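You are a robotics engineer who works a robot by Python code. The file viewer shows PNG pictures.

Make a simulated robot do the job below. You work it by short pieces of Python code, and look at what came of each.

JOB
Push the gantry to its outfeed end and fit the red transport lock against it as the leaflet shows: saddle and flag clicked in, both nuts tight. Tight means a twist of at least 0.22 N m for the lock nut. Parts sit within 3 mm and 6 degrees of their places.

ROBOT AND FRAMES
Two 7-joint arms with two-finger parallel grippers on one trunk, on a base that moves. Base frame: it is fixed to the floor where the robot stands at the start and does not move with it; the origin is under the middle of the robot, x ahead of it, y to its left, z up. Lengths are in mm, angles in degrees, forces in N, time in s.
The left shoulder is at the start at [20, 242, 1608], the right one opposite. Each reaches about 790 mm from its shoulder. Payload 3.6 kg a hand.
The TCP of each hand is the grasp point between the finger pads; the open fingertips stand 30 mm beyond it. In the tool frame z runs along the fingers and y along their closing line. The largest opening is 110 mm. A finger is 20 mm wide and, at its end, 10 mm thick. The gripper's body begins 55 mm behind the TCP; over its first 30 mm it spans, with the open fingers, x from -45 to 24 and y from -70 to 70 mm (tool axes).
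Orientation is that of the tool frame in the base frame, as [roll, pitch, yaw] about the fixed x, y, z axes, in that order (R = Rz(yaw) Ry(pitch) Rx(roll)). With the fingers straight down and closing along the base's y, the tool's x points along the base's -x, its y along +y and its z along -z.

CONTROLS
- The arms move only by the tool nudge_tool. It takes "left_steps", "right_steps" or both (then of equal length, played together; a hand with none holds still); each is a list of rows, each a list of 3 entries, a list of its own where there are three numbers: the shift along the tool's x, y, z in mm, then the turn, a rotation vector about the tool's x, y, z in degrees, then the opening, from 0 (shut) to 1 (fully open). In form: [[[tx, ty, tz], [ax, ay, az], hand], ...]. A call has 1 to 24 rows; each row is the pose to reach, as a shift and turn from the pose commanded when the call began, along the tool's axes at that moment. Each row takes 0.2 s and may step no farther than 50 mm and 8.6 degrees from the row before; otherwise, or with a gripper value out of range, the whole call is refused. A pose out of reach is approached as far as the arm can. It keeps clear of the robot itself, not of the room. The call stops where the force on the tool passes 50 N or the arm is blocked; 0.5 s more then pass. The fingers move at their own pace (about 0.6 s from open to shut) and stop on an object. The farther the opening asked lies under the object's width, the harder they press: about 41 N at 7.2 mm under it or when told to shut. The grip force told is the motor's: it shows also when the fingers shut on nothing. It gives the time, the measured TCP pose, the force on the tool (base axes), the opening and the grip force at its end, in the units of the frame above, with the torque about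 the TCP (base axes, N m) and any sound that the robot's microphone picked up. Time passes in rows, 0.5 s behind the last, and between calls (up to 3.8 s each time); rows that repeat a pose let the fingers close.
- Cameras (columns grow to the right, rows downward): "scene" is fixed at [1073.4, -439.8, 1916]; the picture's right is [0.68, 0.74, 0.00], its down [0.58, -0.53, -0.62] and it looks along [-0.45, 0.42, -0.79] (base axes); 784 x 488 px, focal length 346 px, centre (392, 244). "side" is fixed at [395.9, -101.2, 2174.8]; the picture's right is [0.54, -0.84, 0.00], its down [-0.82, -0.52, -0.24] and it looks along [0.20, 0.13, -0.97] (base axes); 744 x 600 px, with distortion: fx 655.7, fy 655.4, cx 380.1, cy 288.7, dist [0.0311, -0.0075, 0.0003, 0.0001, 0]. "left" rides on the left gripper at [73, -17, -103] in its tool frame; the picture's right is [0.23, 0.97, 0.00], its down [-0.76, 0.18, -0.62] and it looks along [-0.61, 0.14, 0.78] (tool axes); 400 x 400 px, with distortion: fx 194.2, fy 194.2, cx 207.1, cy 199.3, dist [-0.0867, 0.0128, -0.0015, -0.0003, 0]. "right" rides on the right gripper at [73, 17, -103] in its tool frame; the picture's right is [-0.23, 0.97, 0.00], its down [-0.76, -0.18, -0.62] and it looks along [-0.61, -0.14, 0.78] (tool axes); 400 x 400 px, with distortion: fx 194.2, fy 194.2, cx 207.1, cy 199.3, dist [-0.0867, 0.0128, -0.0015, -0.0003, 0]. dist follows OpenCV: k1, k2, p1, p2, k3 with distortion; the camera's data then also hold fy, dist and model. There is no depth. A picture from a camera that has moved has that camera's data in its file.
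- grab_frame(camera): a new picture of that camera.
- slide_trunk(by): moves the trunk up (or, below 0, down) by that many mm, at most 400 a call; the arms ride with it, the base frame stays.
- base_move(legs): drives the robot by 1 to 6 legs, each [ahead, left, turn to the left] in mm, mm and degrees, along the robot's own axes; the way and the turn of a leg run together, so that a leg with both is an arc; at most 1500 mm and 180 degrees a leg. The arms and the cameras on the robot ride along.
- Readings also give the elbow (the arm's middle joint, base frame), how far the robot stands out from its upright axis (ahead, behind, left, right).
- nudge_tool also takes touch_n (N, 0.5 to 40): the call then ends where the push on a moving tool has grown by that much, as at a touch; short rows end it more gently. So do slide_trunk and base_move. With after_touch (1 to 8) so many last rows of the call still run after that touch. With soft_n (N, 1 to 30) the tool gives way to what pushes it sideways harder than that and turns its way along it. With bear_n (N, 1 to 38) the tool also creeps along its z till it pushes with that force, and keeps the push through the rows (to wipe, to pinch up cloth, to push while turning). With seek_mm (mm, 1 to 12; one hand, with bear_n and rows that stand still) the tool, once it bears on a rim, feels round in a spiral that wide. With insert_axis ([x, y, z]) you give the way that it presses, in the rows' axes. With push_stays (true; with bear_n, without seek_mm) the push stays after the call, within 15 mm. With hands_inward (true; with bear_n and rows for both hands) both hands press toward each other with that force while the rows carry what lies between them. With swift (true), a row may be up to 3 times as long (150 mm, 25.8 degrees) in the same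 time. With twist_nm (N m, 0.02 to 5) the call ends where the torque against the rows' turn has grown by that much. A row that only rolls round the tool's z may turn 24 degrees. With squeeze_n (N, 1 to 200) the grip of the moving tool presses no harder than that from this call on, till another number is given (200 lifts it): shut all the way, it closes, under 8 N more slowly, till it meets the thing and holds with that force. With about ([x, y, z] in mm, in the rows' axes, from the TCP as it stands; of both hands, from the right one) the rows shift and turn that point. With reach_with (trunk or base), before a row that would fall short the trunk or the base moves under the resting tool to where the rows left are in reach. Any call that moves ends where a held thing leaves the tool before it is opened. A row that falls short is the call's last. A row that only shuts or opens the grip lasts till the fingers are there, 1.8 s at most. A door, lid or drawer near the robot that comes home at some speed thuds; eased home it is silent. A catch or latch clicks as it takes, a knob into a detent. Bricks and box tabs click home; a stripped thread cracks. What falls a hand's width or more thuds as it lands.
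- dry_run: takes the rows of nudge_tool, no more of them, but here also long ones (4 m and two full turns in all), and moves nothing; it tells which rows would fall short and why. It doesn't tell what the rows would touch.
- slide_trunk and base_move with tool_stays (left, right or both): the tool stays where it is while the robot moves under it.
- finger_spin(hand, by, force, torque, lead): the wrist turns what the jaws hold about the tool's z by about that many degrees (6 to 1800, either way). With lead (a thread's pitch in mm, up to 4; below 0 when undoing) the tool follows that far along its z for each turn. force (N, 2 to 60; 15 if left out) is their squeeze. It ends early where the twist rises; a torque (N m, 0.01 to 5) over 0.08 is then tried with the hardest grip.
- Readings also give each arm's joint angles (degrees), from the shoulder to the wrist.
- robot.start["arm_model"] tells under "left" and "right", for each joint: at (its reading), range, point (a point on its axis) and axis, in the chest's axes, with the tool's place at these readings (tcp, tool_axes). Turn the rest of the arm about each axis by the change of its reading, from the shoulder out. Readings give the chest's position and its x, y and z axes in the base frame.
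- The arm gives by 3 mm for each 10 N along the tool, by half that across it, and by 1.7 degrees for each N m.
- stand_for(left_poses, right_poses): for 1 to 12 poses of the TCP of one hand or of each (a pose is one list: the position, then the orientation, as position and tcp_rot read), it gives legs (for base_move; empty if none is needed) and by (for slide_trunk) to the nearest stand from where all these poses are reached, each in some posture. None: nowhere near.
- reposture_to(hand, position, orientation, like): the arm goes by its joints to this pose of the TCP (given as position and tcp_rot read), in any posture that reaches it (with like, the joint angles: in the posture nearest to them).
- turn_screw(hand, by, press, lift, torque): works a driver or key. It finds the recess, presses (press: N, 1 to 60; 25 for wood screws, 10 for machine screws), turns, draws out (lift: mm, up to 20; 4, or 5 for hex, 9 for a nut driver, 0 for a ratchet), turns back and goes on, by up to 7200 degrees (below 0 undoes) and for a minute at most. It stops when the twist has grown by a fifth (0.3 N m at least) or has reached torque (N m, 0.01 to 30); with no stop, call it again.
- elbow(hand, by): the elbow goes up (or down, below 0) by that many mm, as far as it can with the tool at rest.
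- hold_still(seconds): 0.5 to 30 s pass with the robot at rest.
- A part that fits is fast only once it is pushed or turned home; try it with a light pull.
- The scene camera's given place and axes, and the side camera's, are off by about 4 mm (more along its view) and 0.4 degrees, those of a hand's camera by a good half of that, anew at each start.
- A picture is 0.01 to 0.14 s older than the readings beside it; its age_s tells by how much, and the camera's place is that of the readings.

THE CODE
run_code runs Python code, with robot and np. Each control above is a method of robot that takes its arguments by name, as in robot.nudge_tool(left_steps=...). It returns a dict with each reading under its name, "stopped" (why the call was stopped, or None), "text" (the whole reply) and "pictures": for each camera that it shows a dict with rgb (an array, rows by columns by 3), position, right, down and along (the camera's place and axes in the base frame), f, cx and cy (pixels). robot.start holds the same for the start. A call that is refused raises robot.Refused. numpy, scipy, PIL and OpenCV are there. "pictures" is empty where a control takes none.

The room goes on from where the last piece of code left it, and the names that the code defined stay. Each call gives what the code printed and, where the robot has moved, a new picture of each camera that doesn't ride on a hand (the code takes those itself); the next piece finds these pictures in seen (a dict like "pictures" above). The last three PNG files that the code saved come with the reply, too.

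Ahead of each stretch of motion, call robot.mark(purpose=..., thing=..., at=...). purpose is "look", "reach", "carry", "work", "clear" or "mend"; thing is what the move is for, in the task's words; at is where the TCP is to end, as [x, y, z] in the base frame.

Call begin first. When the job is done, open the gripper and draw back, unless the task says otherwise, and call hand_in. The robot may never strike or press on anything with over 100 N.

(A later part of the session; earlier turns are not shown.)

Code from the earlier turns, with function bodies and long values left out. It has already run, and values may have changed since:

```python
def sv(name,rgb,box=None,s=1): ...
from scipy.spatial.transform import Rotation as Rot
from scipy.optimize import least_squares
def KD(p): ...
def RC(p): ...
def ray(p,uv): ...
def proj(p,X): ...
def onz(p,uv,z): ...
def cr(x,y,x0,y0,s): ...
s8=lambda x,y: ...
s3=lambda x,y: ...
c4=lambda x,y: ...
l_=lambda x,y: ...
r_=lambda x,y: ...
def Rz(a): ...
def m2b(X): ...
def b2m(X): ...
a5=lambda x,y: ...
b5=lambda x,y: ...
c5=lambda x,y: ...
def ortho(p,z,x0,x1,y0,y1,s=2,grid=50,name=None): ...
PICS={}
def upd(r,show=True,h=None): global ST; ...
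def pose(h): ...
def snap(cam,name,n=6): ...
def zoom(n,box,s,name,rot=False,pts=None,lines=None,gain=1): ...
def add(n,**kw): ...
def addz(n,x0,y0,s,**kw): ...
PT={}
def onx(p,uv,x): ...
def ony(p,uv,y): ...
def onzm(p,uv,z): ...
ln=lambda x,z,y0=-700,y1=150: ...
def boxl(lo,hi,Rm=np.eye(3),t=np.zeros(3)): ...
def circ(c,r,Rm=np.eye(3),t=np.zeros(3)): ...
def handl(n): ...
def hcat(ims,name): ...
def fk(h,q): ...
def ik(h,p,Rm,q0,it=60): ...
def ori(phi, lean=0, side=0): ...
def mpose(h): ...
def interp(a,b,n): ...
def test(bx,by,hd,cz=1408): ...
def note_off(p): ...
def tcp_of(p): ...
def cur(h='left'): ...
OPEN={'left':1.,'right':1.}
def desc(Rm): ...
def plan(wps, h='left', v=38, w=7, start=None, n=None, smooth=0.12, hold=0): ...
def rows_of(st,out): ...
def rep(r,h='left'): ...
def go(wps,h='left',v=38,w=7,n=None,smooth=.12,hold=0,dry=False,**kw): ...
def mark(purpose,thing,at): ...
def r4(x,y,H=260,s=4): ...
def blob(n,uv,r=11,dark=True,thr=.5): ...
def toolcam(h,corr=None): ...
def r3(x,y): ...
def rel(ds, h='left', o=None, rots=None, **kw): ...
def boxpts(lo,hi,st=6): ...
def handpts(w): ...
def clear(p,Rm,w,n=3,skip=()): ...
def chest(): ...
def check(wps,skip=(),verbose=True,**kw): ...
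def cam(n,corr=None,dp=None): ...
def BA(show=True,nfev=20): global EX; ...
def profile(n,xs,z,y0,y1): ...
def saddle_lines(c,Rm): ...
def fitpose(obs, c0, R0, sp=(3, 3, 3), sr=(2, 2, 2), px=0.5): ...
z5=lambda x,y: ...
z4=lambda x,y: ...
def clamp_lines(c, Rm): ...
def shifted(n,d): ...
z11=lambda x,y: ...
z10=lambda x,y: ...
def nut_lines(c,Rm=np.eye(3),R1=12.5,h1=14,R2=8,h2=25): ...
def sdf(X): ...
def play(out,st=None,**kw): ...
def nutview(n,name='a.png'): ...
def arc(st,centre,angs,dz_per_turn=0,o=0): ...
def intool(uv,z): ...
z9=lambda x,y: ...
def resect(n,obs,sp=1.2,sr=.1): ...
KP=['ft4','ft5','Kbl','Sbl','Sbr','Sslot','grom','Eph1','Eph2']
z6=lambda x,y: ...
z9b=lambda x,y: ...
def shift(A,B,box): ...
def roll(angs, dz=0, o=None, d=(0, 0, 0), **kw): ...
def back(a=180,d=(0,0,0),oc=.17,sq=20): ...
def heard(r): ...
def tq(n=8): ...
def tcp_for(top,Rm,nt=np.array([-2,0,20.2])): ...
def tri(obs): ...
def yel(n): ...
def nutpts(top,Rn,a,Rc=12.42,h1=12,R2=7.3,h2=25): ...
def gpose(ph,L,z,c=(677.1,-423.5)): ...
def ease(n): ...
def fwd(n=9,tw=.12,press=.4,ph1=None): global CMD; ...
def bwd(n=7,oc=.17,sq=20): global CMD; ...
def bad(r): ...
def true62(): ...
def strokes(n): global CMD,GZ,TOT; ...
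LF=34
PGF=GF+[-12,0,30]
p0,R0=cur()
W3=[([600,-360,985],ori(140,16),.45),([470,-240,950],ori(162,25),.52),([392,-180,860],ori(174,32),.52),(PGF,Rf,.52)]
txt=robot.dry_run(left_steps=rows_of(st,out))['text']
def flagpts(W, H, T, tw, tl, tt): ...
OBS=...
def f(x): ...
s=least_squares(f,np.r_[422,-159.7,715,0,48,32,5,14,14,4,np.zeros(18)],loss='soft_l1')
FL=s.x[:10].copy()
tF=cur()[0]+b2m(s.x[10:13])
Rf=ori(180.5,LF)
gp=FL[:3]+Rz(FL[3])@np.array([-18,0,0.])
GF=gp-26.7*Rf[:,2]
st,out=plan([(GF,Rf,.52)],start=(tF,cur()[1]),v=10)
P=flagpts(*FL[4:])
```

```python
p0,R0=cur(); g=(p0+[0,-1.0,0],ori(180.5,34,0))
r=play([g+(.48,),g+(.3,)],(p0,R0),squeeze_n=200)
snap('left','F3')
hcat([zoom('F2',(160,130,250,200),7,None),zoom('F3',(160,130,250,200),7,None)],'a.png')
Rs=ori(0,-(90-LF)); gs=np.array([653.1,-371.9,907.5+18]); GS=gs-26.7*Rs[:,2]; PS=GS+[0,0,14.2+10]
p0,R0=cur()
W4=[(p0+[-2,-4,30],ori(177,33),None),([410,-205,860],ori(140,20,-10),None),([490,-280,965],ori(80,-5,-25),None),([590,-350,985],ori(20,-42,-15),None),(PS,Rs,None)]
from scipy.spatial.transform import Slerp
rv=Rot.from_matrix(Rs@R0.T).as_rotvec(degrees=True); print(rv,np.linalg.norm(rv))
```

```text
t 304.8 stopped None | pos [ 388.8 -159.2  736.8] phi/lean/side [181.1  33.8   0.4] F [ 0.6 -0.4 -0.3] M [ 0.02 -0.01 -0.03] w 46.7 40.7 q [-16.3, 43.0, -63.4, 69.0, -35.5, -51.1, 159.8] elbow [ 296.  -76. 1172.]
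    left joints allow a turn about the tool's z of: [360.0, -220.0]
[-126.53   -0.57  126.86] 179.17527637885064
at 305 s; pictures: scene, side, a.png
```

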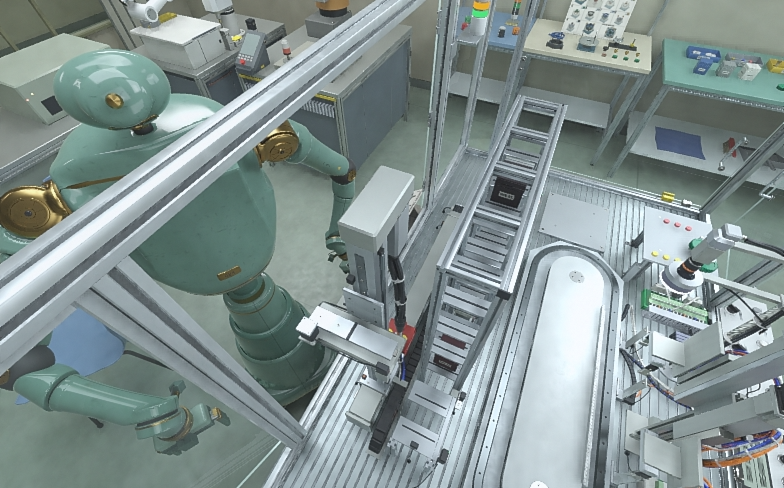

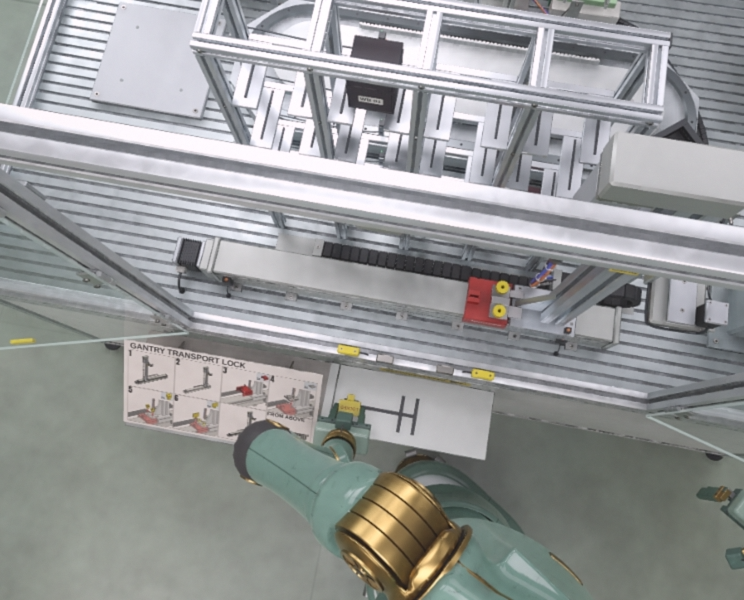

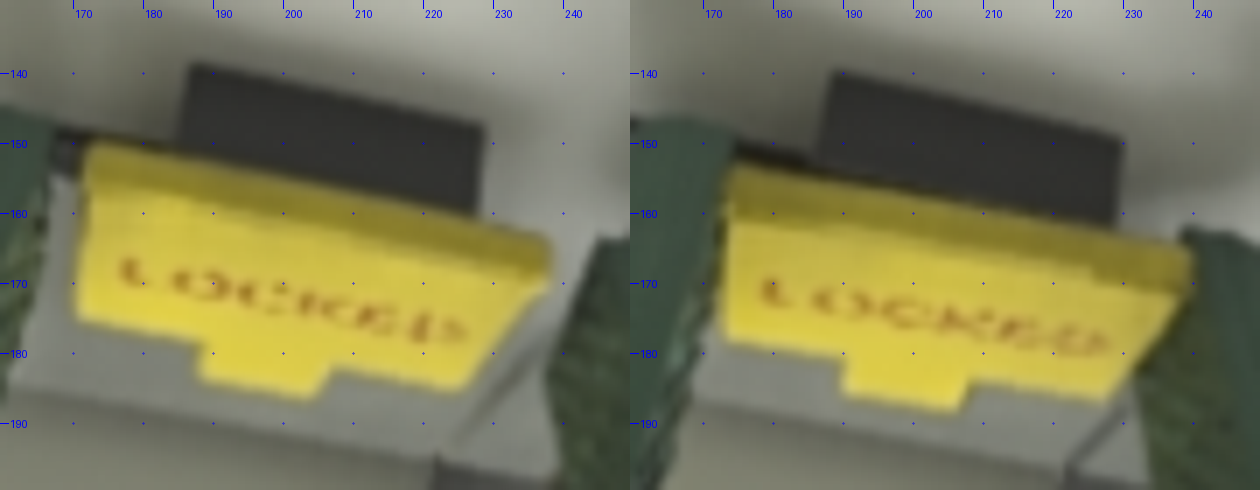

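```python
P=flagpts(47.2,31.6,5.2,15,14.2,3.5); tc=toolcam('left')
def fit_flag(ob):
    Rn=ori(180,34).T
    def f(x):
        Rr=Rot.from_rotvec(x[3:],degrees=True).as_matrix()@Rn
        return np.r_[np.concatenate([(proj(tc,x[:3]+Rr@P[k])-u)/.4 for k,u in ob.items()]),(x[:3]-x0)/1.0,x[3:]/[2,2,2]]
    x0=ori(180.5,34).T@(FL[:3]-np.array([389.4,-158.6,736.4]))
    s=least_squares(f,np.r_[x0,0,0,0]); print(x0,s.x,(s.fun[:-6]*.4).round(1)); return s.x[:3],Rot.from_rotvec(s.x[3:],degrees=True).as_matrix()@Rn
fit_flag(dict(frt=(171.2,156.0),flt=(238,169.6),brt=(170.3,175),blt=(225.8,185.4),frb=(172.2,149.3),flb=(238.8,163.6),trt=(187.8,183.6),tlt=(204.8,186.6)))
fo,fR=fit_flag(dict(frt=(172.8,160),flt=(239.2,172),brt=(172.5,178),blt=(227.8,186.8),frb=(173.8,153),flb=(240.2,165.5),trt=(189.8,185.8),tlt=(206.8,188.4)))
RFL=np.array([[0,0,-1],[0,-1,0],[-1,0,0.]]).T   # flag axes in the machine frame: tang down, text to the robot
print(np.linalg.det(RFL))
Rs=RFL@fR.T; SL=np.array([653.1,-371.9,907.5]); GS=SL-Rs@fo; PS=GS+[0,0,14.2+8]; print(desc(Rs),GS)
p0,R0=cur()
rv=Rot.from_matrix(Rs@R0.T).as_rotvec(degrees=True); a=np.linalg.norm(rv); ax=rv/a
if ax@R0[:,2]<0: ax=-ax; a=360-a
Rk=lambda s:Rot.from_rotvec(ax*a*s,degrees=True).as_matrix()@R0
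W4=[(p0+[0,-3,35],Rk(.04),None),([410,-205,870],Rk(.33),None),([485,-275,965],Rk(.62),None),([590,-350,988],Rk(.9),None),(PS,Rs,None)]
check(W4,v=30,w=9,n=24)
```

```text
[-15.22  -0.25  36.91] [-14.72  -1.55  35.92   0.04   0.16  -0.23] [-0.1  0.1  0.   0.2  0.2 -0.2 -0.2 -0.   0.3  0.1 -0.2 -0.3  0.5  0.  -0.3  0.1]
[-15.22  -0.25  36.91] [-16.26   0.38  35.56   0.32   0.65  -1.56] [-0.1 -0.1  0.3 -0.1 -0.  -0.3 -0.3  0.1  0.1  0.2 -0.3 -0.1  0.5 -0.  -0.3  0. ]
1.0
[357.26 -55.33   1.94] [ 633.1  -371.77  941.09]
[ 389. -160.  748.] [178.  34.  -2.] 0.3 [-17.  45. -63.  74. -32. -53. 156.] 0 [ 301.  -66. 1178.] [(15.7, 'fing', 'shelf')]
[ 390. -163.  766.] [172.  33.  -6.] 0.3 [-18.  48. -63.  80. -27. -58. 148.] 0 [ 308.  -56. 1189.] [(31.6, 'fing', 'leaflet')]
[ 392. -169.  786.] [163.  32. -12.] 0.3 [-18.  51. -64.  87. -21. -63. 139.] 0 [ 317.  -49. 1199.] [(36.2, 'fing', 'leaflet')]
[ 395. -175.  802.] [154.  30. -18.] 0.3 [-17.  53. -65.  92. -16. -68. 130.] 0 [ 324.  -46. 1206.] [(44.0, 'fing', 'leaflet')]
[ 399. -182.  817.] [146.  27. -24.] 0.3 [-16.  54. -66.  96. -12. -74. 122.] 0 [ 331.  -44. 1210.] [(51.2, 'fing', 'leaflet')]
[ 402. -189.  832.] [138.  24. -29.] 0.3 [-15.  56. -67. 100.  -8. -79. 114.] 0 [ 337.  -43. 1215.] [(60.0, 'fing', 'leaflet')]
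[ 405. -195.  848.] [130.  19. -33.] 0.3 [-14.  57. -67. 104.  -5. -84. 106.] 0 [ 342.  -42. 1218.] [(55.4, 'fing', 'wall')]
[ 410. -203.  863.] [123.  15. -37.] 0.3 [-13.  58. -68. 107.  -2. -89.  98.] 0 [ 348.  -43. 1221.] [(51.1, 'fing', 'latch1')]
[ 418. -212.  878.] [117.  10. -40.] 0.3 [-11.  58. -69. 110.   1. -94.  90.] 0 [ 354.  -44. 1222.] [(46.1, 'fing', 'latch1')]
[ 428. -222.  893.] [110.   4. -42.] 0.3 [ -9.  59. -69. 113.   4. -99.  82.] 0 [ 361.  -46. 1224.] [(47.3, 'fing', 'latch1')]
[ 440. -233.  908.] [104.  -1. -44.] 0.3 [  -7.   59.  -70.  116.    7. -103.   74.] 0 [ 368.  -49. 1225.] [(51.6, 'fing', 'latch1')]
[ 452. -244.  923.] [ 99.  -7. -45.] 0.3 [  -4.   60.  -70.  118.    9. -106.   66.] 0 [ 376.  -53. 1226.] [(52.8, 'fing', 'latch1')]
[ 463. -255.  938.] [ 93. -13. -46.] 0.3 [  -2.   60.  -71.  120.   12. -109.   58.] 0 [ 383.  -56. 1228.] [(57.0, 'fing', 'latch1')]
[ 476. -266.  952.] [ 87. -18. -46.] 0.3 [   1.   60.  -71.  122.   14. -112.   50.] 0 [ 391.  -60. 1229.] [(65.7, 'fing', 'latch1')]
[ 489. -277.  962.] [ 81. -24. -45.] 0.3 [   5.   60.  -72.  122.   15. -114.   41.] 0 [ 400.  -65. 1230.] [(75.9, 'fing', 'latch1')]
[ 505. -289.  969.] [ 74. -30. -44.] 0.3 [   9.   60.  -74.  122.   16. -114.   32.] 0 [ 409.  -72. 1231.] [(86.1, 'fing', 'latch1')]
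[ 522. -301.  973.] [ 67. -35. -41.] 0.3 [  13.   60.  -76.  121.   17. -113.   23.] 0 [ 419.  -80. 1231.] [(90.7, 'fing', 'latch2')]
[ 539. -313.  977.] [ 59. -41. -38.] 0.3 [  17.   59.  -78.  119.   17. -111.   14.] 0 [ 429.  -88. 1233.] [(94.2, 'fing', 'rail')]
[ 556. -326.  981.] [ 50. -45. -33.] 0.3 [  21.   59.  -80.  118.   17. -109.    4.] 0 [ 439.  -96. 1235.] [(85.5, 'fing', 'rail')]
[ 573. -338.  984.] [ 40. -49. -27.] 0.3 [  26.   58.  -82.  116.   17. -106.   -5.] 0 [ 448. -104. 1239.] [(80.2, 'fing', 'rail')]
[ 591. -349.  983.] [ 28. -53. -19.] 0.3 [  30.   58.  -84.  113.   17. -102.  -15.] 0 [ 458. -113. 1242.] [(75.5, 'fing', 'rail')]
[ 610. -360.  976.] [ 14. -55. -10.] 0.3 [ 34.  57. -87. 109.  15. -97. -24.] 0 [ 467. -123. 1243.] [(70.9, 'fing', 'rail')]
[ 625. -368.  968.] [  3. -55.  -2.] 0.3 [ 37.  55. -90. 105.  14. -92. -31.] 0 [ 473. -133. 1244.] [(64.4, 'fing', 'rail')]
[ 633. -372.  963.] [357. -55.   2.] 0.3 [ 38.  54. -91. 103.  13. -90. -35.] 0 [ 476. -139. 1244.] [(60.0, 'fing', 'rail')]
left hand would fall short: row 24 (row 24: the arm would meet the robot's body; short by 1.0 mm and 43.0 degrees; another posture of the arm reaches the last pose; with reach_with the robot looks for a place from which the rows are in reach)
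at 305 s; pictures: scene, side
```

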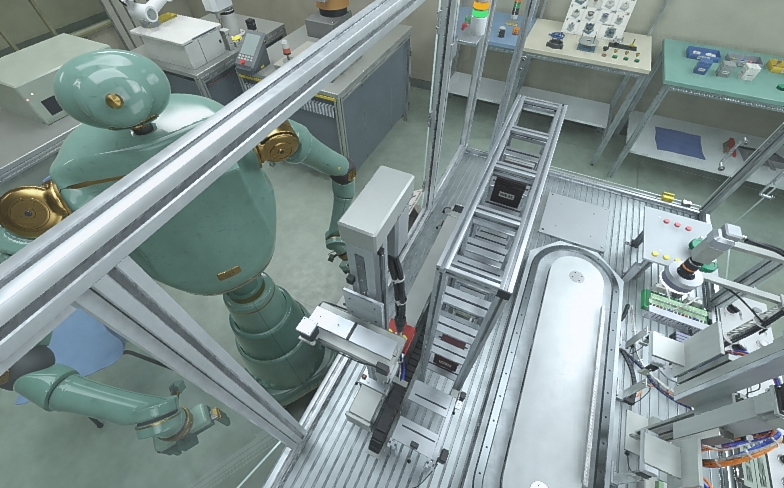

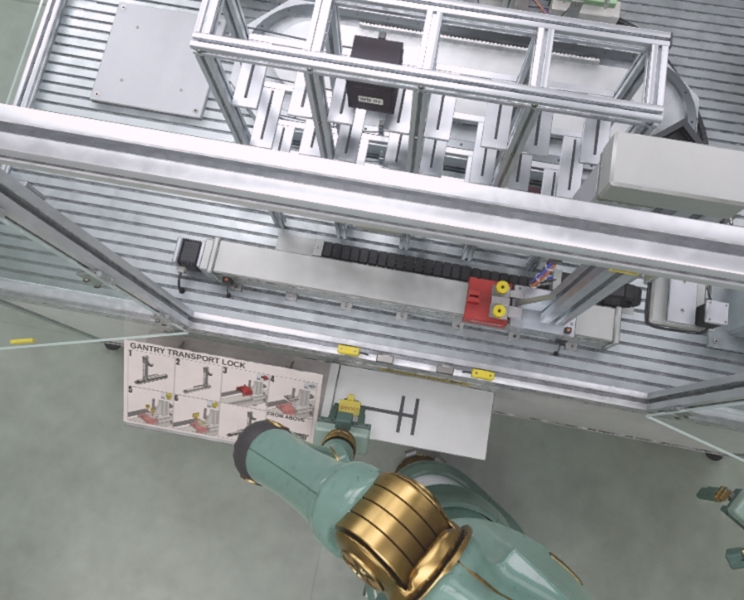

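```python
def rows_of(st,out):
    p0,R0=st; rows=[]; prev=np.zeros(3)
    for p,Rm,o in out:
        v=Rot.from_matrix(R0.T@Rm).as_rotvec(degrees=True); n=np.linalg.norm(v)
        if n>1e-6:
            v2=v*(n-360)/n
            if np.linalg.norm(v2-prev)<np.linalg.norm(v-prev): v=v2
        prev=v; rows.append([(R0.T@(p-p0)).tolist(),v.tolist(),float(np.clip(o,0,1))])
    return rows
st,out=plan(W4,v=30,w=9,n=24); rows=rows_of(st,out); print(np.round(rows[-2][1]),np.round(rows[-1][1]))
print(robot.dry_run(left_steps=rows)['text'])
print(robot.dry_run(left_steps=rows_of(st,out[1:]+[(GS,Rs,.3)]))['text'])
print(max(np.degrees(Rot.from_matrix(out[i][1].T@out[i+1][1]).magnitude()) for i in range(23)))
```

```text
[-33.  -1. 176.] [-34.  -1. 179.]
every row is in reach
every row is in reach
8.288327447169571
at 305 s; pictures: scene, side
```

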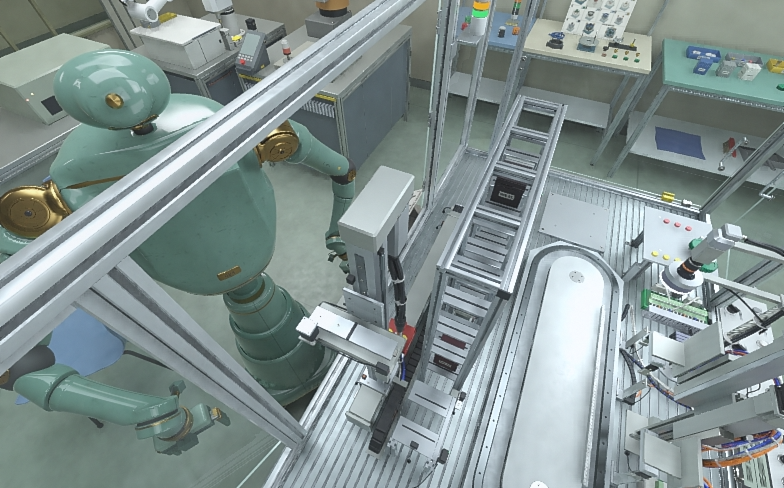

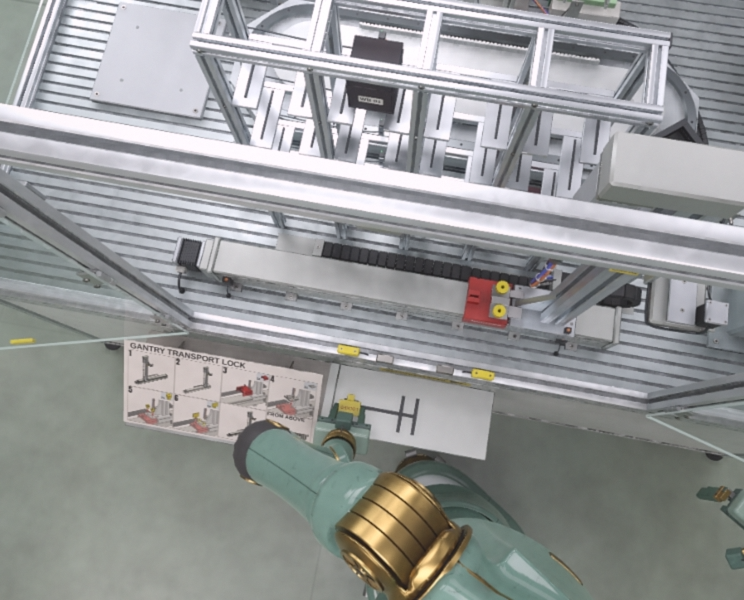

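```python
mark('carry','flag',GS)
r=play(out,st)
snap('left','F4'); snap('side','SF2')
def flag_lines(o,Rr):
    q=lambda ks:np.array([o+Rr@P[k] for k in ks])
    return [q(['frt','flt','blt','slt','tlt','trt','srt','brt','frt']),q(['frt','frb','flb','flt']),q(['trt','trb','tlb','tlt'])]
p,Rm=cur(); print(p+Rm@fo,PS)
zoom(cam('F4'),(120,90,320,250),5,'a.png',pts=np.array([PT[k] for k in KP]+[[677.1,-423.5,923],[628.8,-423.5,923]]));
hcat([zoom('F3',(160,130,250,210),7,None),zoom('F4',(160,130,250,210),7,None)],'b.png')
zoom('SF2',(430,250,580,360),6,'c.png');
```

```text
t 310.1 stopped None | pos [ 632.7 -373.4  961.4] phi/lean/side [357.4 -55.6   1.9] F [-1. -1.  0.] M [ 0.01 -0.02  0.  ] w 46.7 40.7 q [37.4, 53.7, -89.8, 102.0, 12.6, -89.8, -35.2] elbow [ 477. -141. 1240.]
    left joints allow a turn about the tool's z of: [170.0, -300.0]
[ 652.85 -373.55  927.89] [ 633.1  -371.77  963.29]
at 310 s; pictures: scene, side, a.png, b.png, c.png
```

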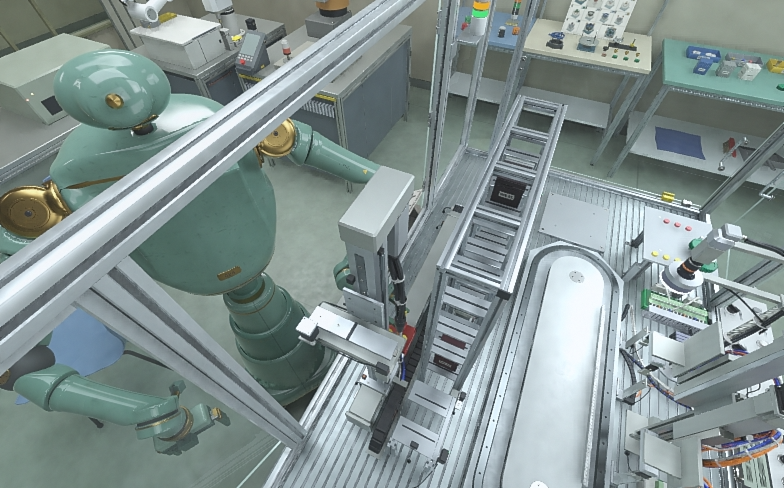

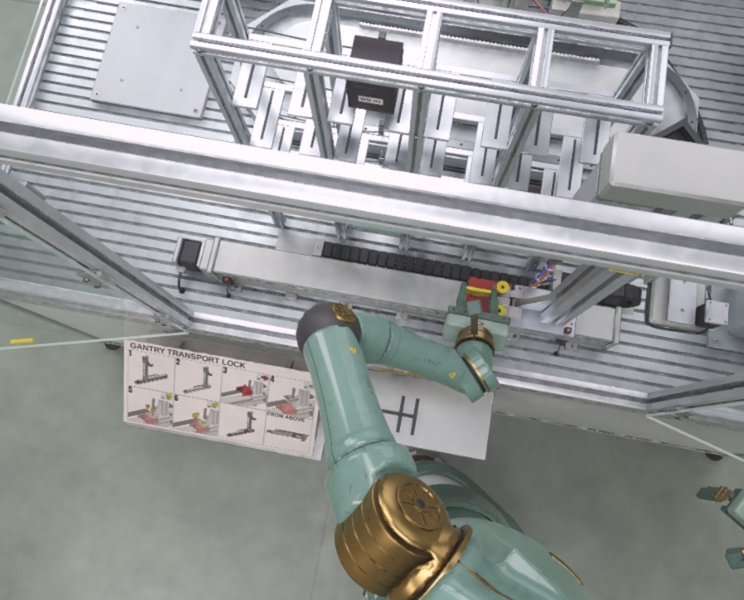

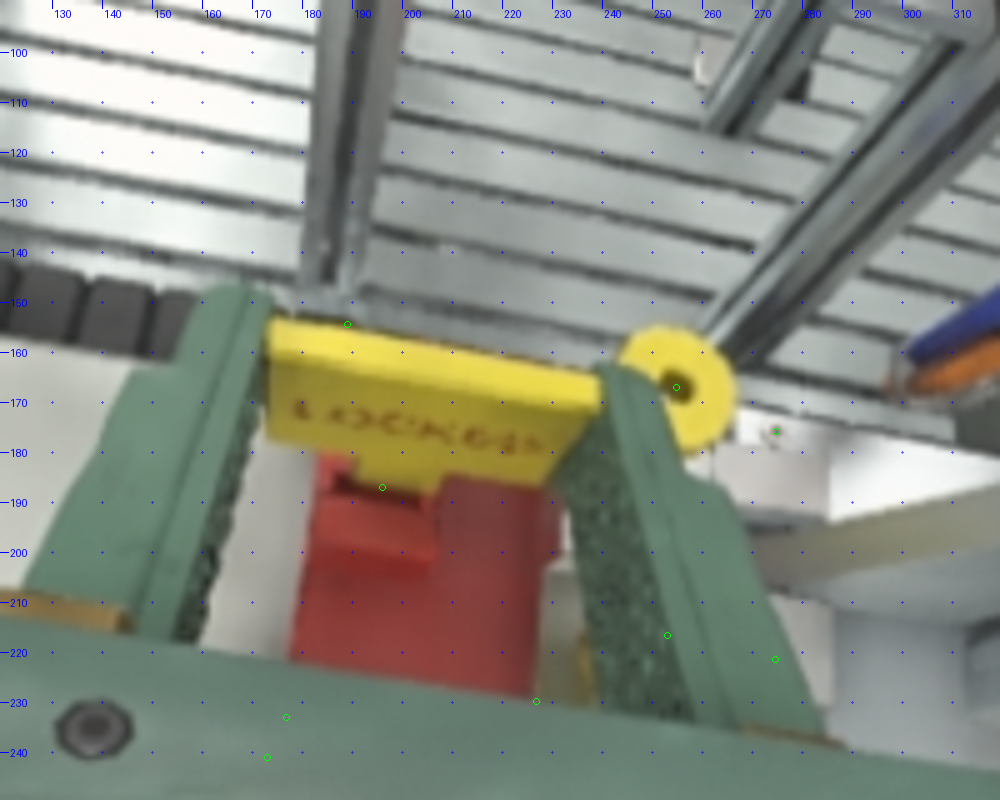

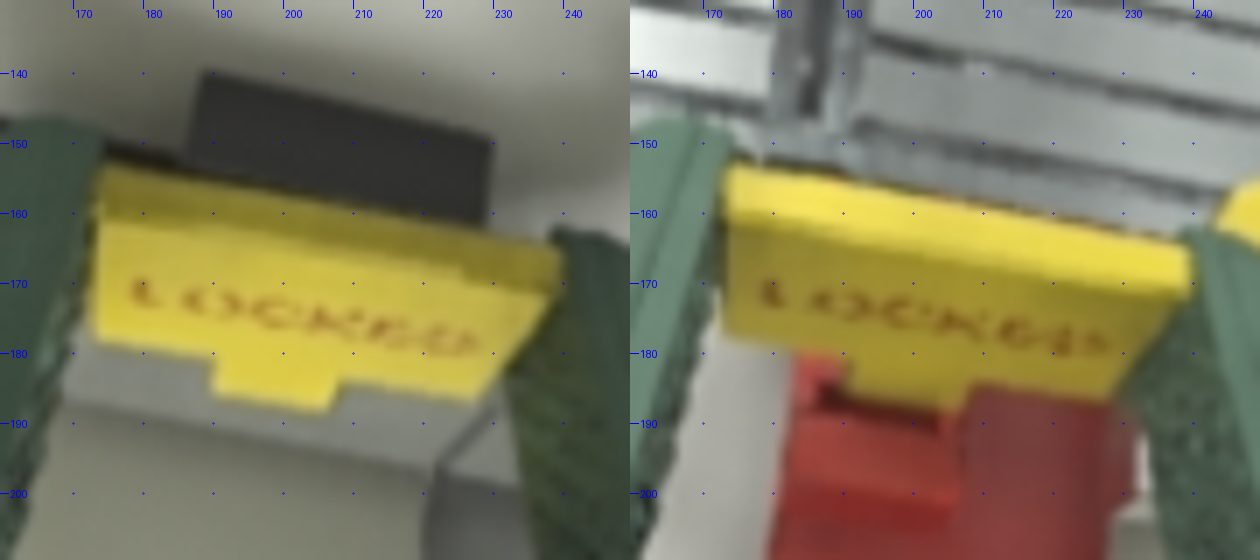

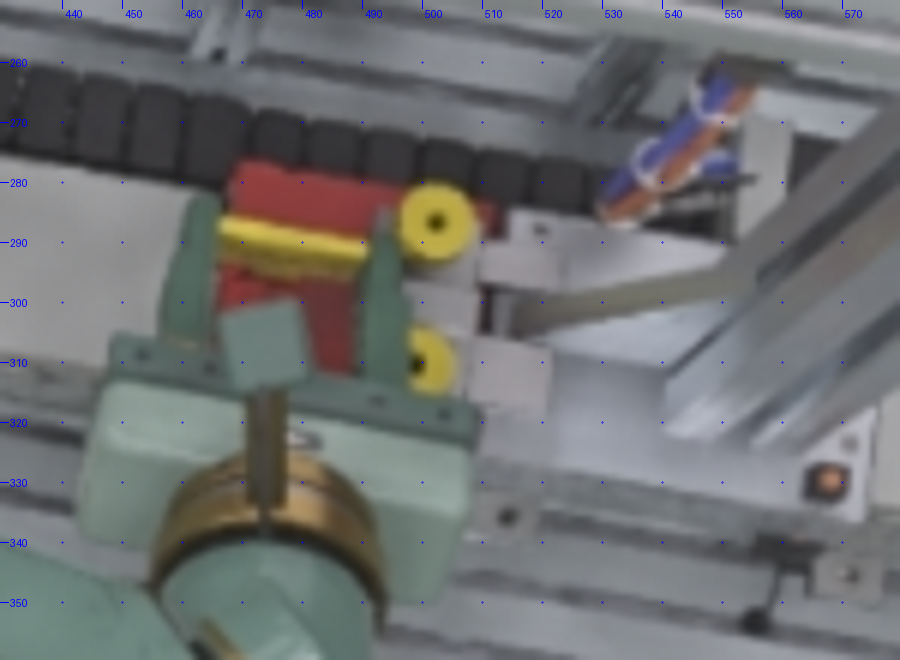

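```python
t=resect('F4',[(np.array([677.1,-423.5,923]),(255,167)),(PT['Eph2'],(274.6,176.2))]); print(t)
c4=cam('F4')
print('slot near corners',[onzm(c4,uv,907.5).round(1) for uv in ((186.2,188.2),(203.5,191.8))])
print('socket near corners',[onzm(c4,uv,907.5).round(1) for uv in ((181,197),(205.8,202))])
print('tang',{k:(t+Rm@(fo+fR@P[k])).round(1) for k in('trt','tlt','trb','tlb','frt','flt')})
c19=cam('N19'); t19=resect('N19',[(PT['Kbl'],(214,70.5)),(PT['Sslot'],(272.6,122.6)),(np.array([628.8,-423.5,923]),(188.6,107)),(PT['ft5'],(141.5,46.5))]); c19=cam('N19')
print('slot N19',[onzm(c19,uv,907.5).round(1) for uv in ((259.5,120.8),(285.8,118),(285.5,124.5),(259.8,127))])
print('slot N18',[onzm(cam('N18'),uv,907.5).round(1) for uv in ((165,78),(173,78.7),(175,104.7),(167.7,104))])
sl=np.array([[650.85,-380,907.5],[655.35,-380,907.5],[655.35,-363.8,907.5],[650.85,-363.8,907.5],[650.85,-380,907.5]])
hcat([zoom(c4,(175,170,220,210),14,None,gain=1.4),zoom(c4,(175,170,220,210),14,None,gain=1.4,lines=[sl]+flag_lines(t+Rm@fo,Rm@fR))],'a.png')
zoom(cam('SF2'),(455,275,505,310),16,'b.png',lines=[sl]+flag_lines(t+Rm@fo,Rm@fR),pts=np.array([[677.1,-423.5,923],[628.8,-423.5,923]]));
```

```text
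res [-0.2  0.1  0.2 -0.1] dp [-0.01 -0.04  0.14]
[ 632.68 -373.46  961.54]
slot near corners [array([ 650.5, -362.9,  907.5]), array([ 649.7, -379.5,  907.5])]
socket near corners [array([ 641.2, -359.4,  907.5]), array([ 640.1, -382.8,  907.5])]
tang {'trt': array([ 651.1, -366.1,  913.8]), 'tlt': array([ 651.2, -381.1,  913.8]), 'trb': array([ 654.6, -366.1,  913.8]), 'tlb': array([ 654.7, -381.1,  913.8]), 'frt': array([ 650.1, -350. ,  959.6]), 'flt': array([ 650.1, -397.2,  959.6])}
res [ 0.3 -0.  -0.5  0.1  0.1  0.  -0.4 -0.2] dp [-0.23 -1.12  0.09]
slot N19 [array([ 650.6, -380.6,  907.5]), array([ 650.6, -363. ,  907.5]), array([ 655.4, -362.6,  907.5]), array([ 655.3, -380.2,  907.5])]
slot N18 [array([ 651.1, -363.5,  907.5]), array([ 655.5, -363.4,  907.5]), array([ 655.1, -380.3,  907.5]), array([ 650.7, -380.4,  907.5])]
at 310 s; pictures: a.png, b.png
```

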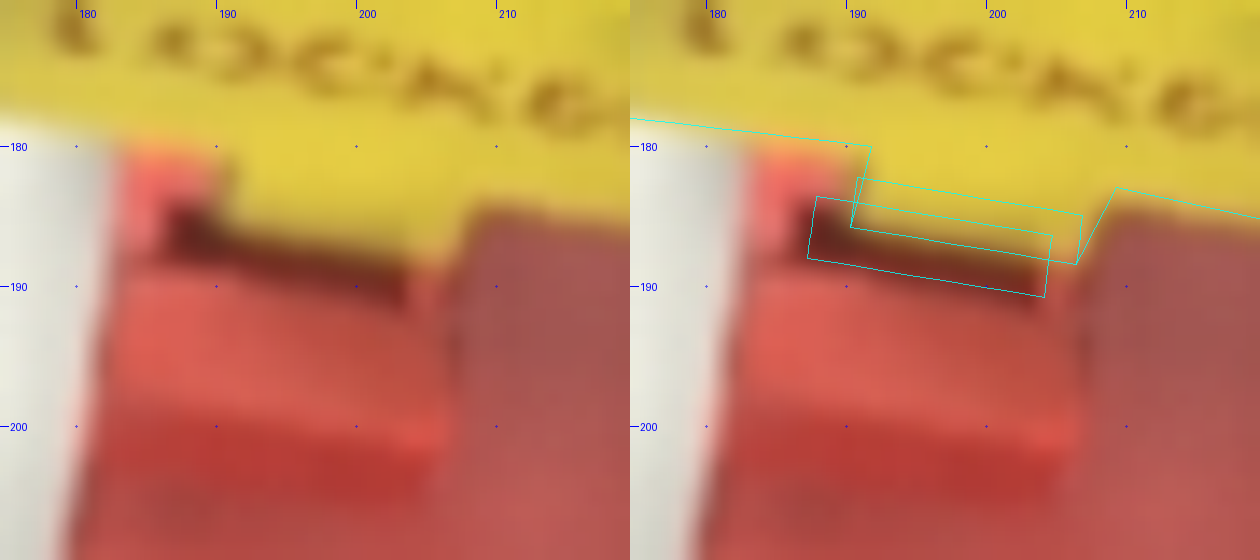

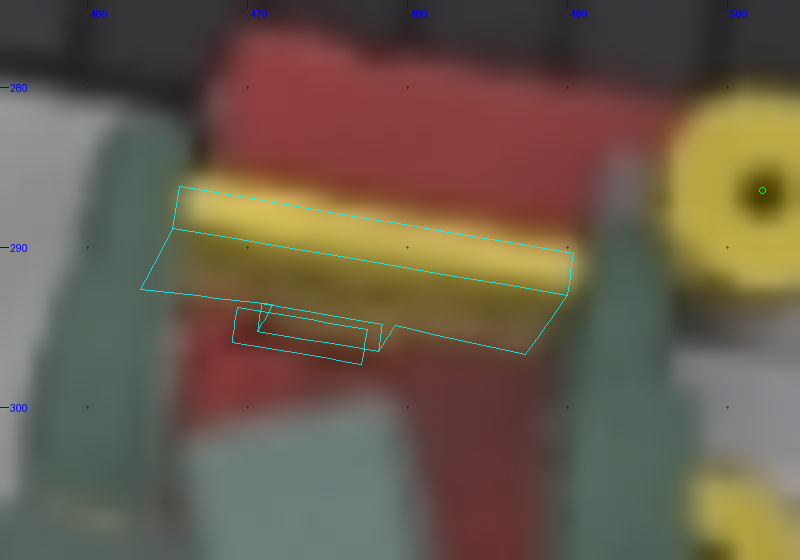

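```python
ds=[[-.2,1.3,-1],[-.4,2.3,-2.5]]+[[-.4,2.3,-z] for z in (4.2,5.8,7.4,9,11,13,15,16.5,18,19,20,21,22)]
r=rel(ds,touch_n=5)
snap('left','F5')
p,Rm=cur(); print(p+Rm@fo)
hcat([zoom('F4',(160,140,280,220),5,None,gain=1.2),zoom('F5',(160,140,280,220),5,None,gain=1.2)],'a.png')
```

```text
t 313.6 stopped stopped in row 15 (left hand): the force on the tool changed by as much as was asked; the commanded pose now lies on the row's line, as far along as the tool got | pos [ 632.7 -372.5  943.3] phi/lean/side [357.4 -55.8   1.7] F [ 1.4 -1.1  2.6] M [-0.08  0.02 -0.05] w 46.7 41.2 q [37.3, 52.0, -92.0, 98.4, 10.7, -88.1, -33.2] elbow [ 473. -148. 1234.]
    left joints allow a turn about the tool's z of: [170.0, -300.0] | heard: snap | stopped in row 15 (left hand): the force on the tool changed by as much as was asked; the commanded pose now lies on the row's line, as far along as the tool got
[ 652.97 -372.78  909.88]
at 314 s; pictures: scene, side, a.png
```

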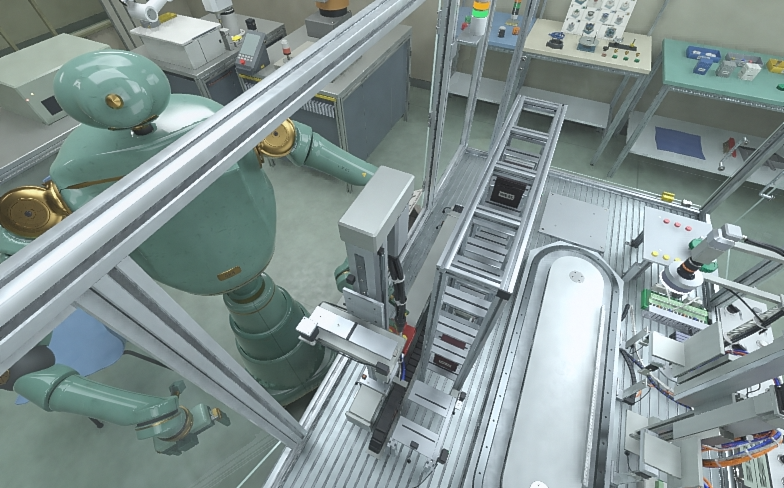

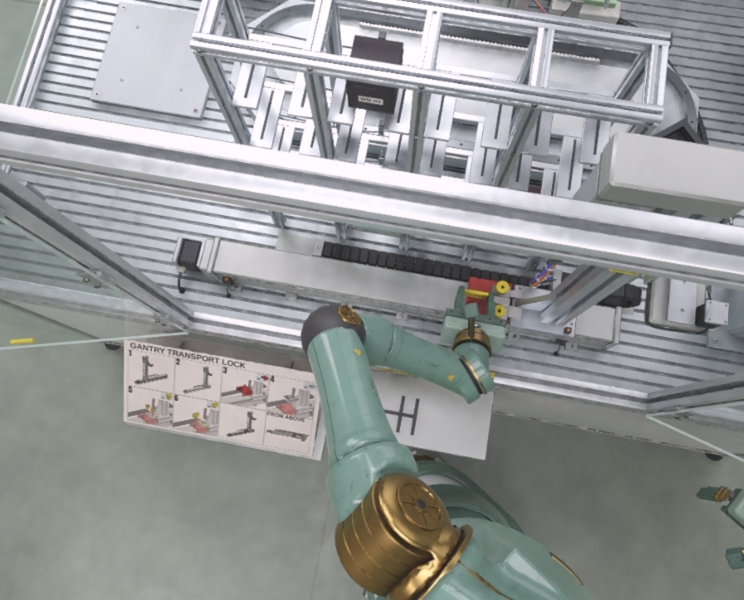

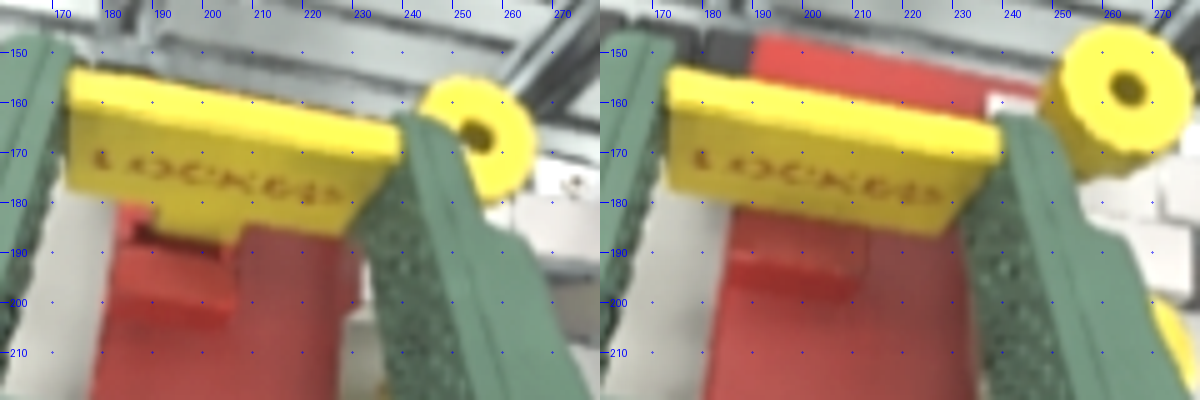

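```python
mark('work','flag',[632.7,-372,941])
r=rel([[0,0,-1],[0,0,-2],[0,0,-2],[0,0,-2]])
snap('left','F6'); Fz=r['left_mean force'][2]; print(Fz)
```

```text
t 314.4 stopped None | pos [ 632.8 -372.5  943.3] phi/lean/side [357.3 -55.8   1.7] F [ 0.4 -2.   4.4] M [-0.24 -0.06 -0.05] w 46.7 40.8 q [37.3, 52.0, -92.0, 98.4, 10.7, -88.0, -33.3] elbow [ 475. -147. 1233.]
    left_mean force: [1.27, -1.16, 4.04] | right_mean force: [0.03, -0.11, -0.07] | left joints allow a turn about the tool's z of: [170.0, -300.0]
4.04
at 314 s; pictures: scene, side
```

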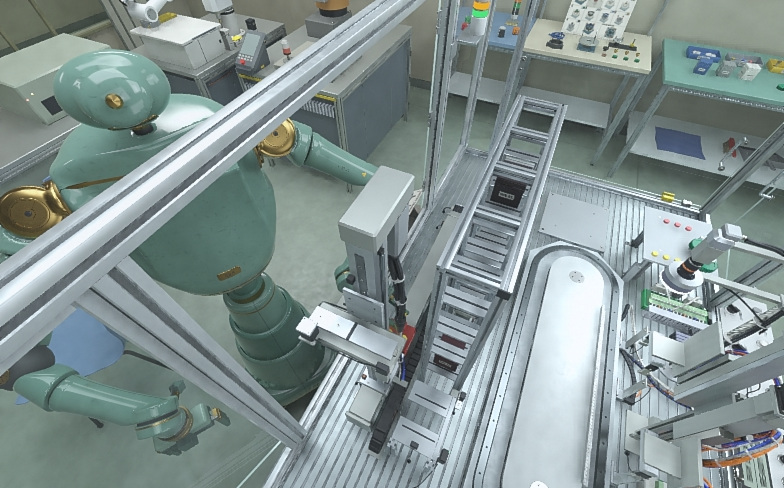

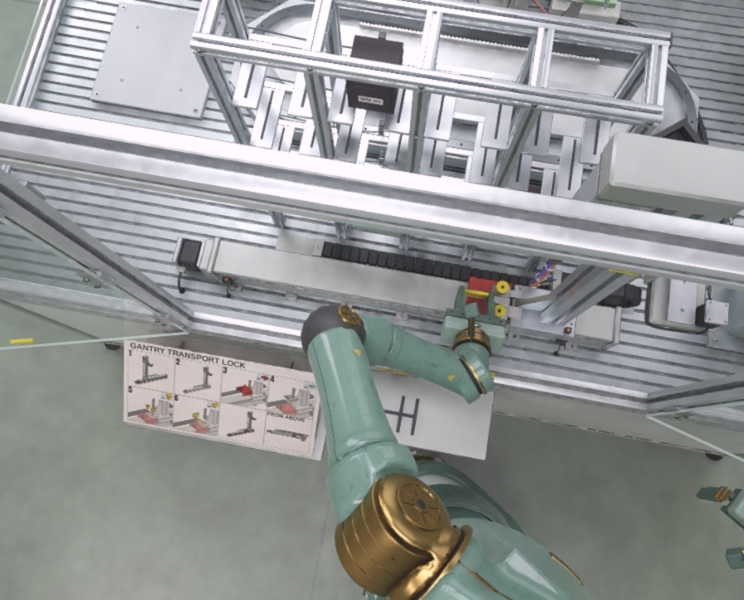

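```python
r=rel([[0,0,-z] for z in (.8,1.6,2.4,3,3,3)],touch_n=9)
snap('left','F7')
A5=PICS['F5']['rgb'].astype(float)
for n in ('F6','F7'): print(n,'nut',shift(A5,PICS[n]['rgb'].astype(float),(250,142,282,172))[:2],'flag',shift(A5,PICS[n]['rgb'].astype(float),(178,163,225,178))[:2])
```

```text
t 315.9 stopped stopped in row 5 (left hand): the force on the tool changed by as much as was asked; the commanded pose now lies on the row's line, as far along as the tool got | pos [ 632.5 -371.   943. ] phi/lean/side [357.3 -55.9   1.6] F [0.1 0.3 2.9] M [-0.04 -0.02 -0.03] w 46.7 41.1 q [37.1, 52.0, -91.9, 98.3, 10.2, -88.0, -33.2] elbow [ 474. -147. 1236.]
    left joints allow a turn about the tool's z of: [170.0, -300.0] | stopped in row 5 (left hand): the force on the tool changed by as much as was asked; the commanded pose now lies on the row's line, as far along as the tool got
F6 nut [-0.06 -0.09] flag [0.   0.01]
F7 nut [-0.2   0.03] flag [ 0.03 -0.04]
at 316 s; pictures: scene, side
```

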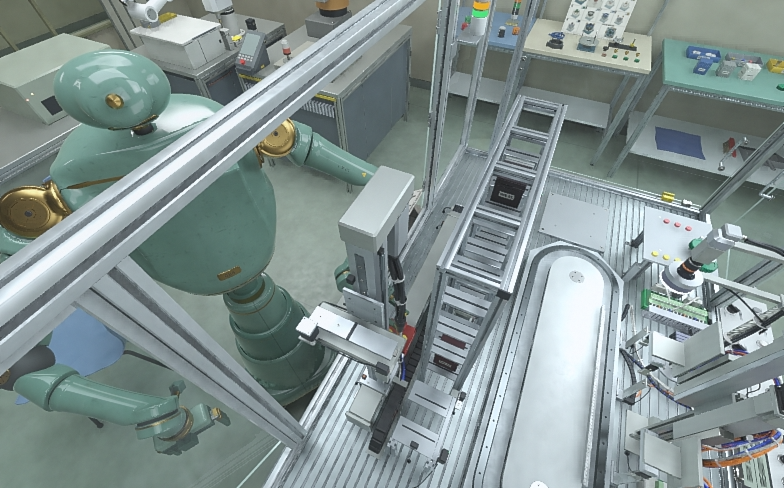

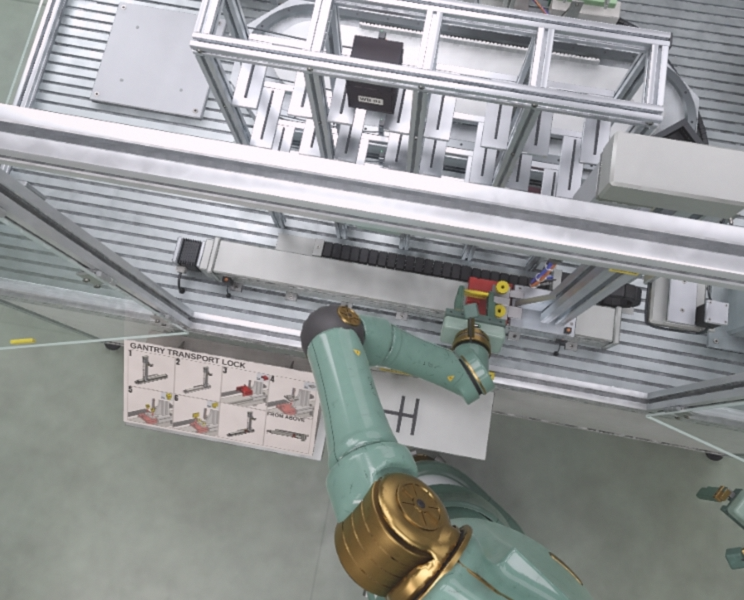

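```python
r=rel([[0,0,z] for z in (.8,1.5,2,2,2,2)])
snap('left','F8')
for n in ('F8',): print(n,'nut',shift(A5,PICS[n]['rgb'].astype(float),(250,142,282,172))[:2],'flag',shift(A5,PICS[n]['rgb'].astype(float),(178,163,225,178))[:2])
```

```text
t 317.2 stopped None | pos [ 632.2 -372.1  943.8] phi/lean/side [357.5 -55.7   1.5] F [-3.2 -1.8 -5.1] M [-0.03  0.03  0.03] w 46.7 40.7 q [37.2, 52.1, -91.8, 98.4, 10.6, -88.0, -33.3] elbow [ 475. -146. 1234.]
    left_mean force: [-1.72, -2.05, -4.52] | right_mean force: [0.23, -0.06, 0.03] | left joints allow a turn about the tool's z of: [170.0, -300.0]
F8 nut [-0.11 -0.02] flag [ 0.02 -0.  ]
at 317 s; pictures: scene, side
```

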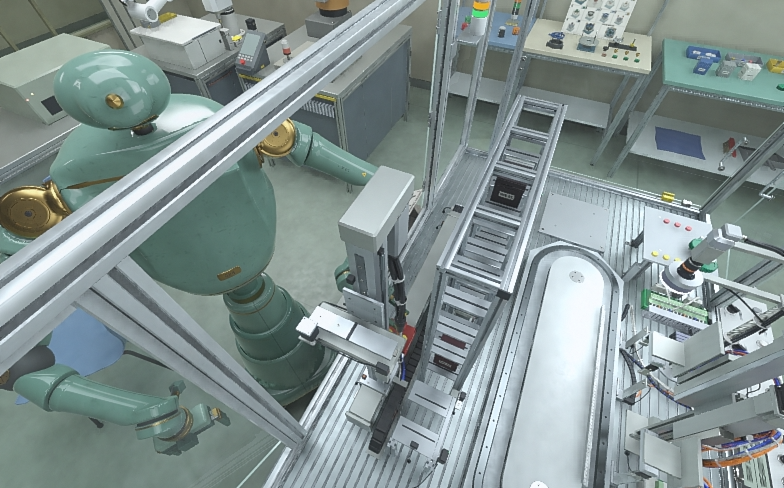

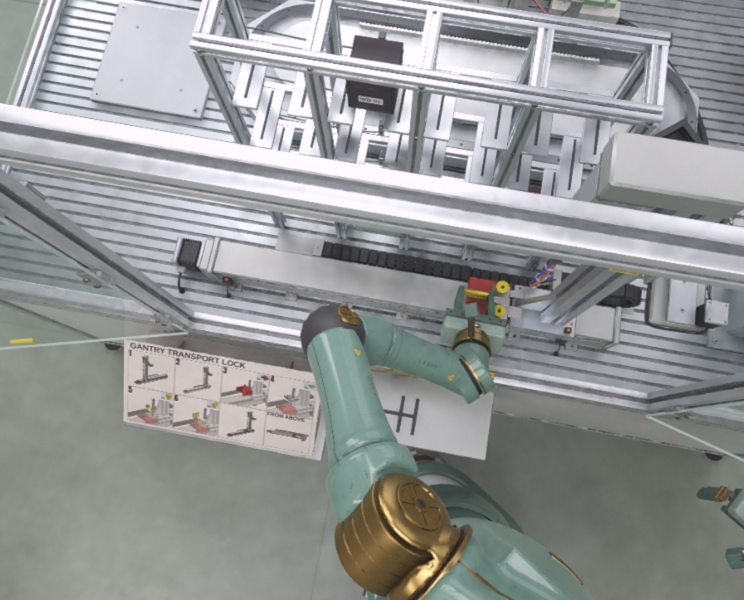

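```python
p0,R0=cur(); END=np.array([455,-255,1010.])
p1=p0+[-.2,-.3,-1.2]
OPEN['left']=.52
st,out=plan([(p1-35*R0[:,2]+[0,0,6],R0,.54),(END,ori(5,-38),1.0)],start=(p1,R0),v=28)
out=[(p1,R0,.3),(p1,R0,.52)]+out
for p,Rm,o in out[::2]: print(p.round(),round(o,2),clear(p,Rm,110*o,1))
txt=robot.dry_run(left_steps=rows_of((p0,R0),out))['text']; print(txt)
if 'every row' in txt:
    mark('clear','flag',END)
    r=play(out,(p0,R0))
snap('left','E1'); snap('side','SE1'); snap('scene','CE1'); snap('right','RE1')
a=PICS['S8']['rgb'].astype(float); b=PICS['SE1']['rgb'].astype(float)
print('saddle',shift(a,b,(458,318,486,327))[:2],'carriage',shift(a,b,(555,318,578,340))[:2],'carriage vs S2',shift(PICS['S3']['rgb'].astype(float),b,(555,318,578,340))[:2])
zoom('SE1',(440,255,640,365),6,'a.png')
zoom('SE1',(115,335,330,465),5,'b.png')
zoom('E1',(0,0,400,400),2,'c.png');
```

```text
[ 632. -372.  943.] 0.3 [(39.5, 'fing', 'rail')]
[ 625. -372.  949.] 0.53 [(45.9, 'fing', 'rail')]
[ 591. -361.  970.] 0.58 [(67.0, 'fing', 'rail')]
[ 553. -333.  982.] 0.69 [(90.4, 'fing', 'rail')]
[ 515. -303.  993.] 0.81 [(109.2, 'fing', 'sw2')]
[ 478. -273. 1004.] 0.93 [(121.2, 'fing', 'sw1')]
[ 455. -255. 1010.] 1.0 [(126.7, 'fing', 'sw1')]
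every row is in reach
t 320.5 stopped None | pos [ 456.  -254.5 1009.3] phi/lean/side [  5.  -38.4   0.1] F [-0.2 -0.7  0.7] M [0.03 0.01 0.01] w 107.9 0.0 q [18.7, 76.6, -91.0, 138.9, 17.8, -103.1, -19.5] elbow [ 431.  -38. 1313.]
    left joints allow a turn about the tool's z of: [160.0, -200.0]
saddle [-0.03  0.  ] carriage [ 0.01 -0.02] carriage vs S2 [ 0.01 -0.01]
at 320 s; pictures: scene, side, a.png, b.png, c.png
```

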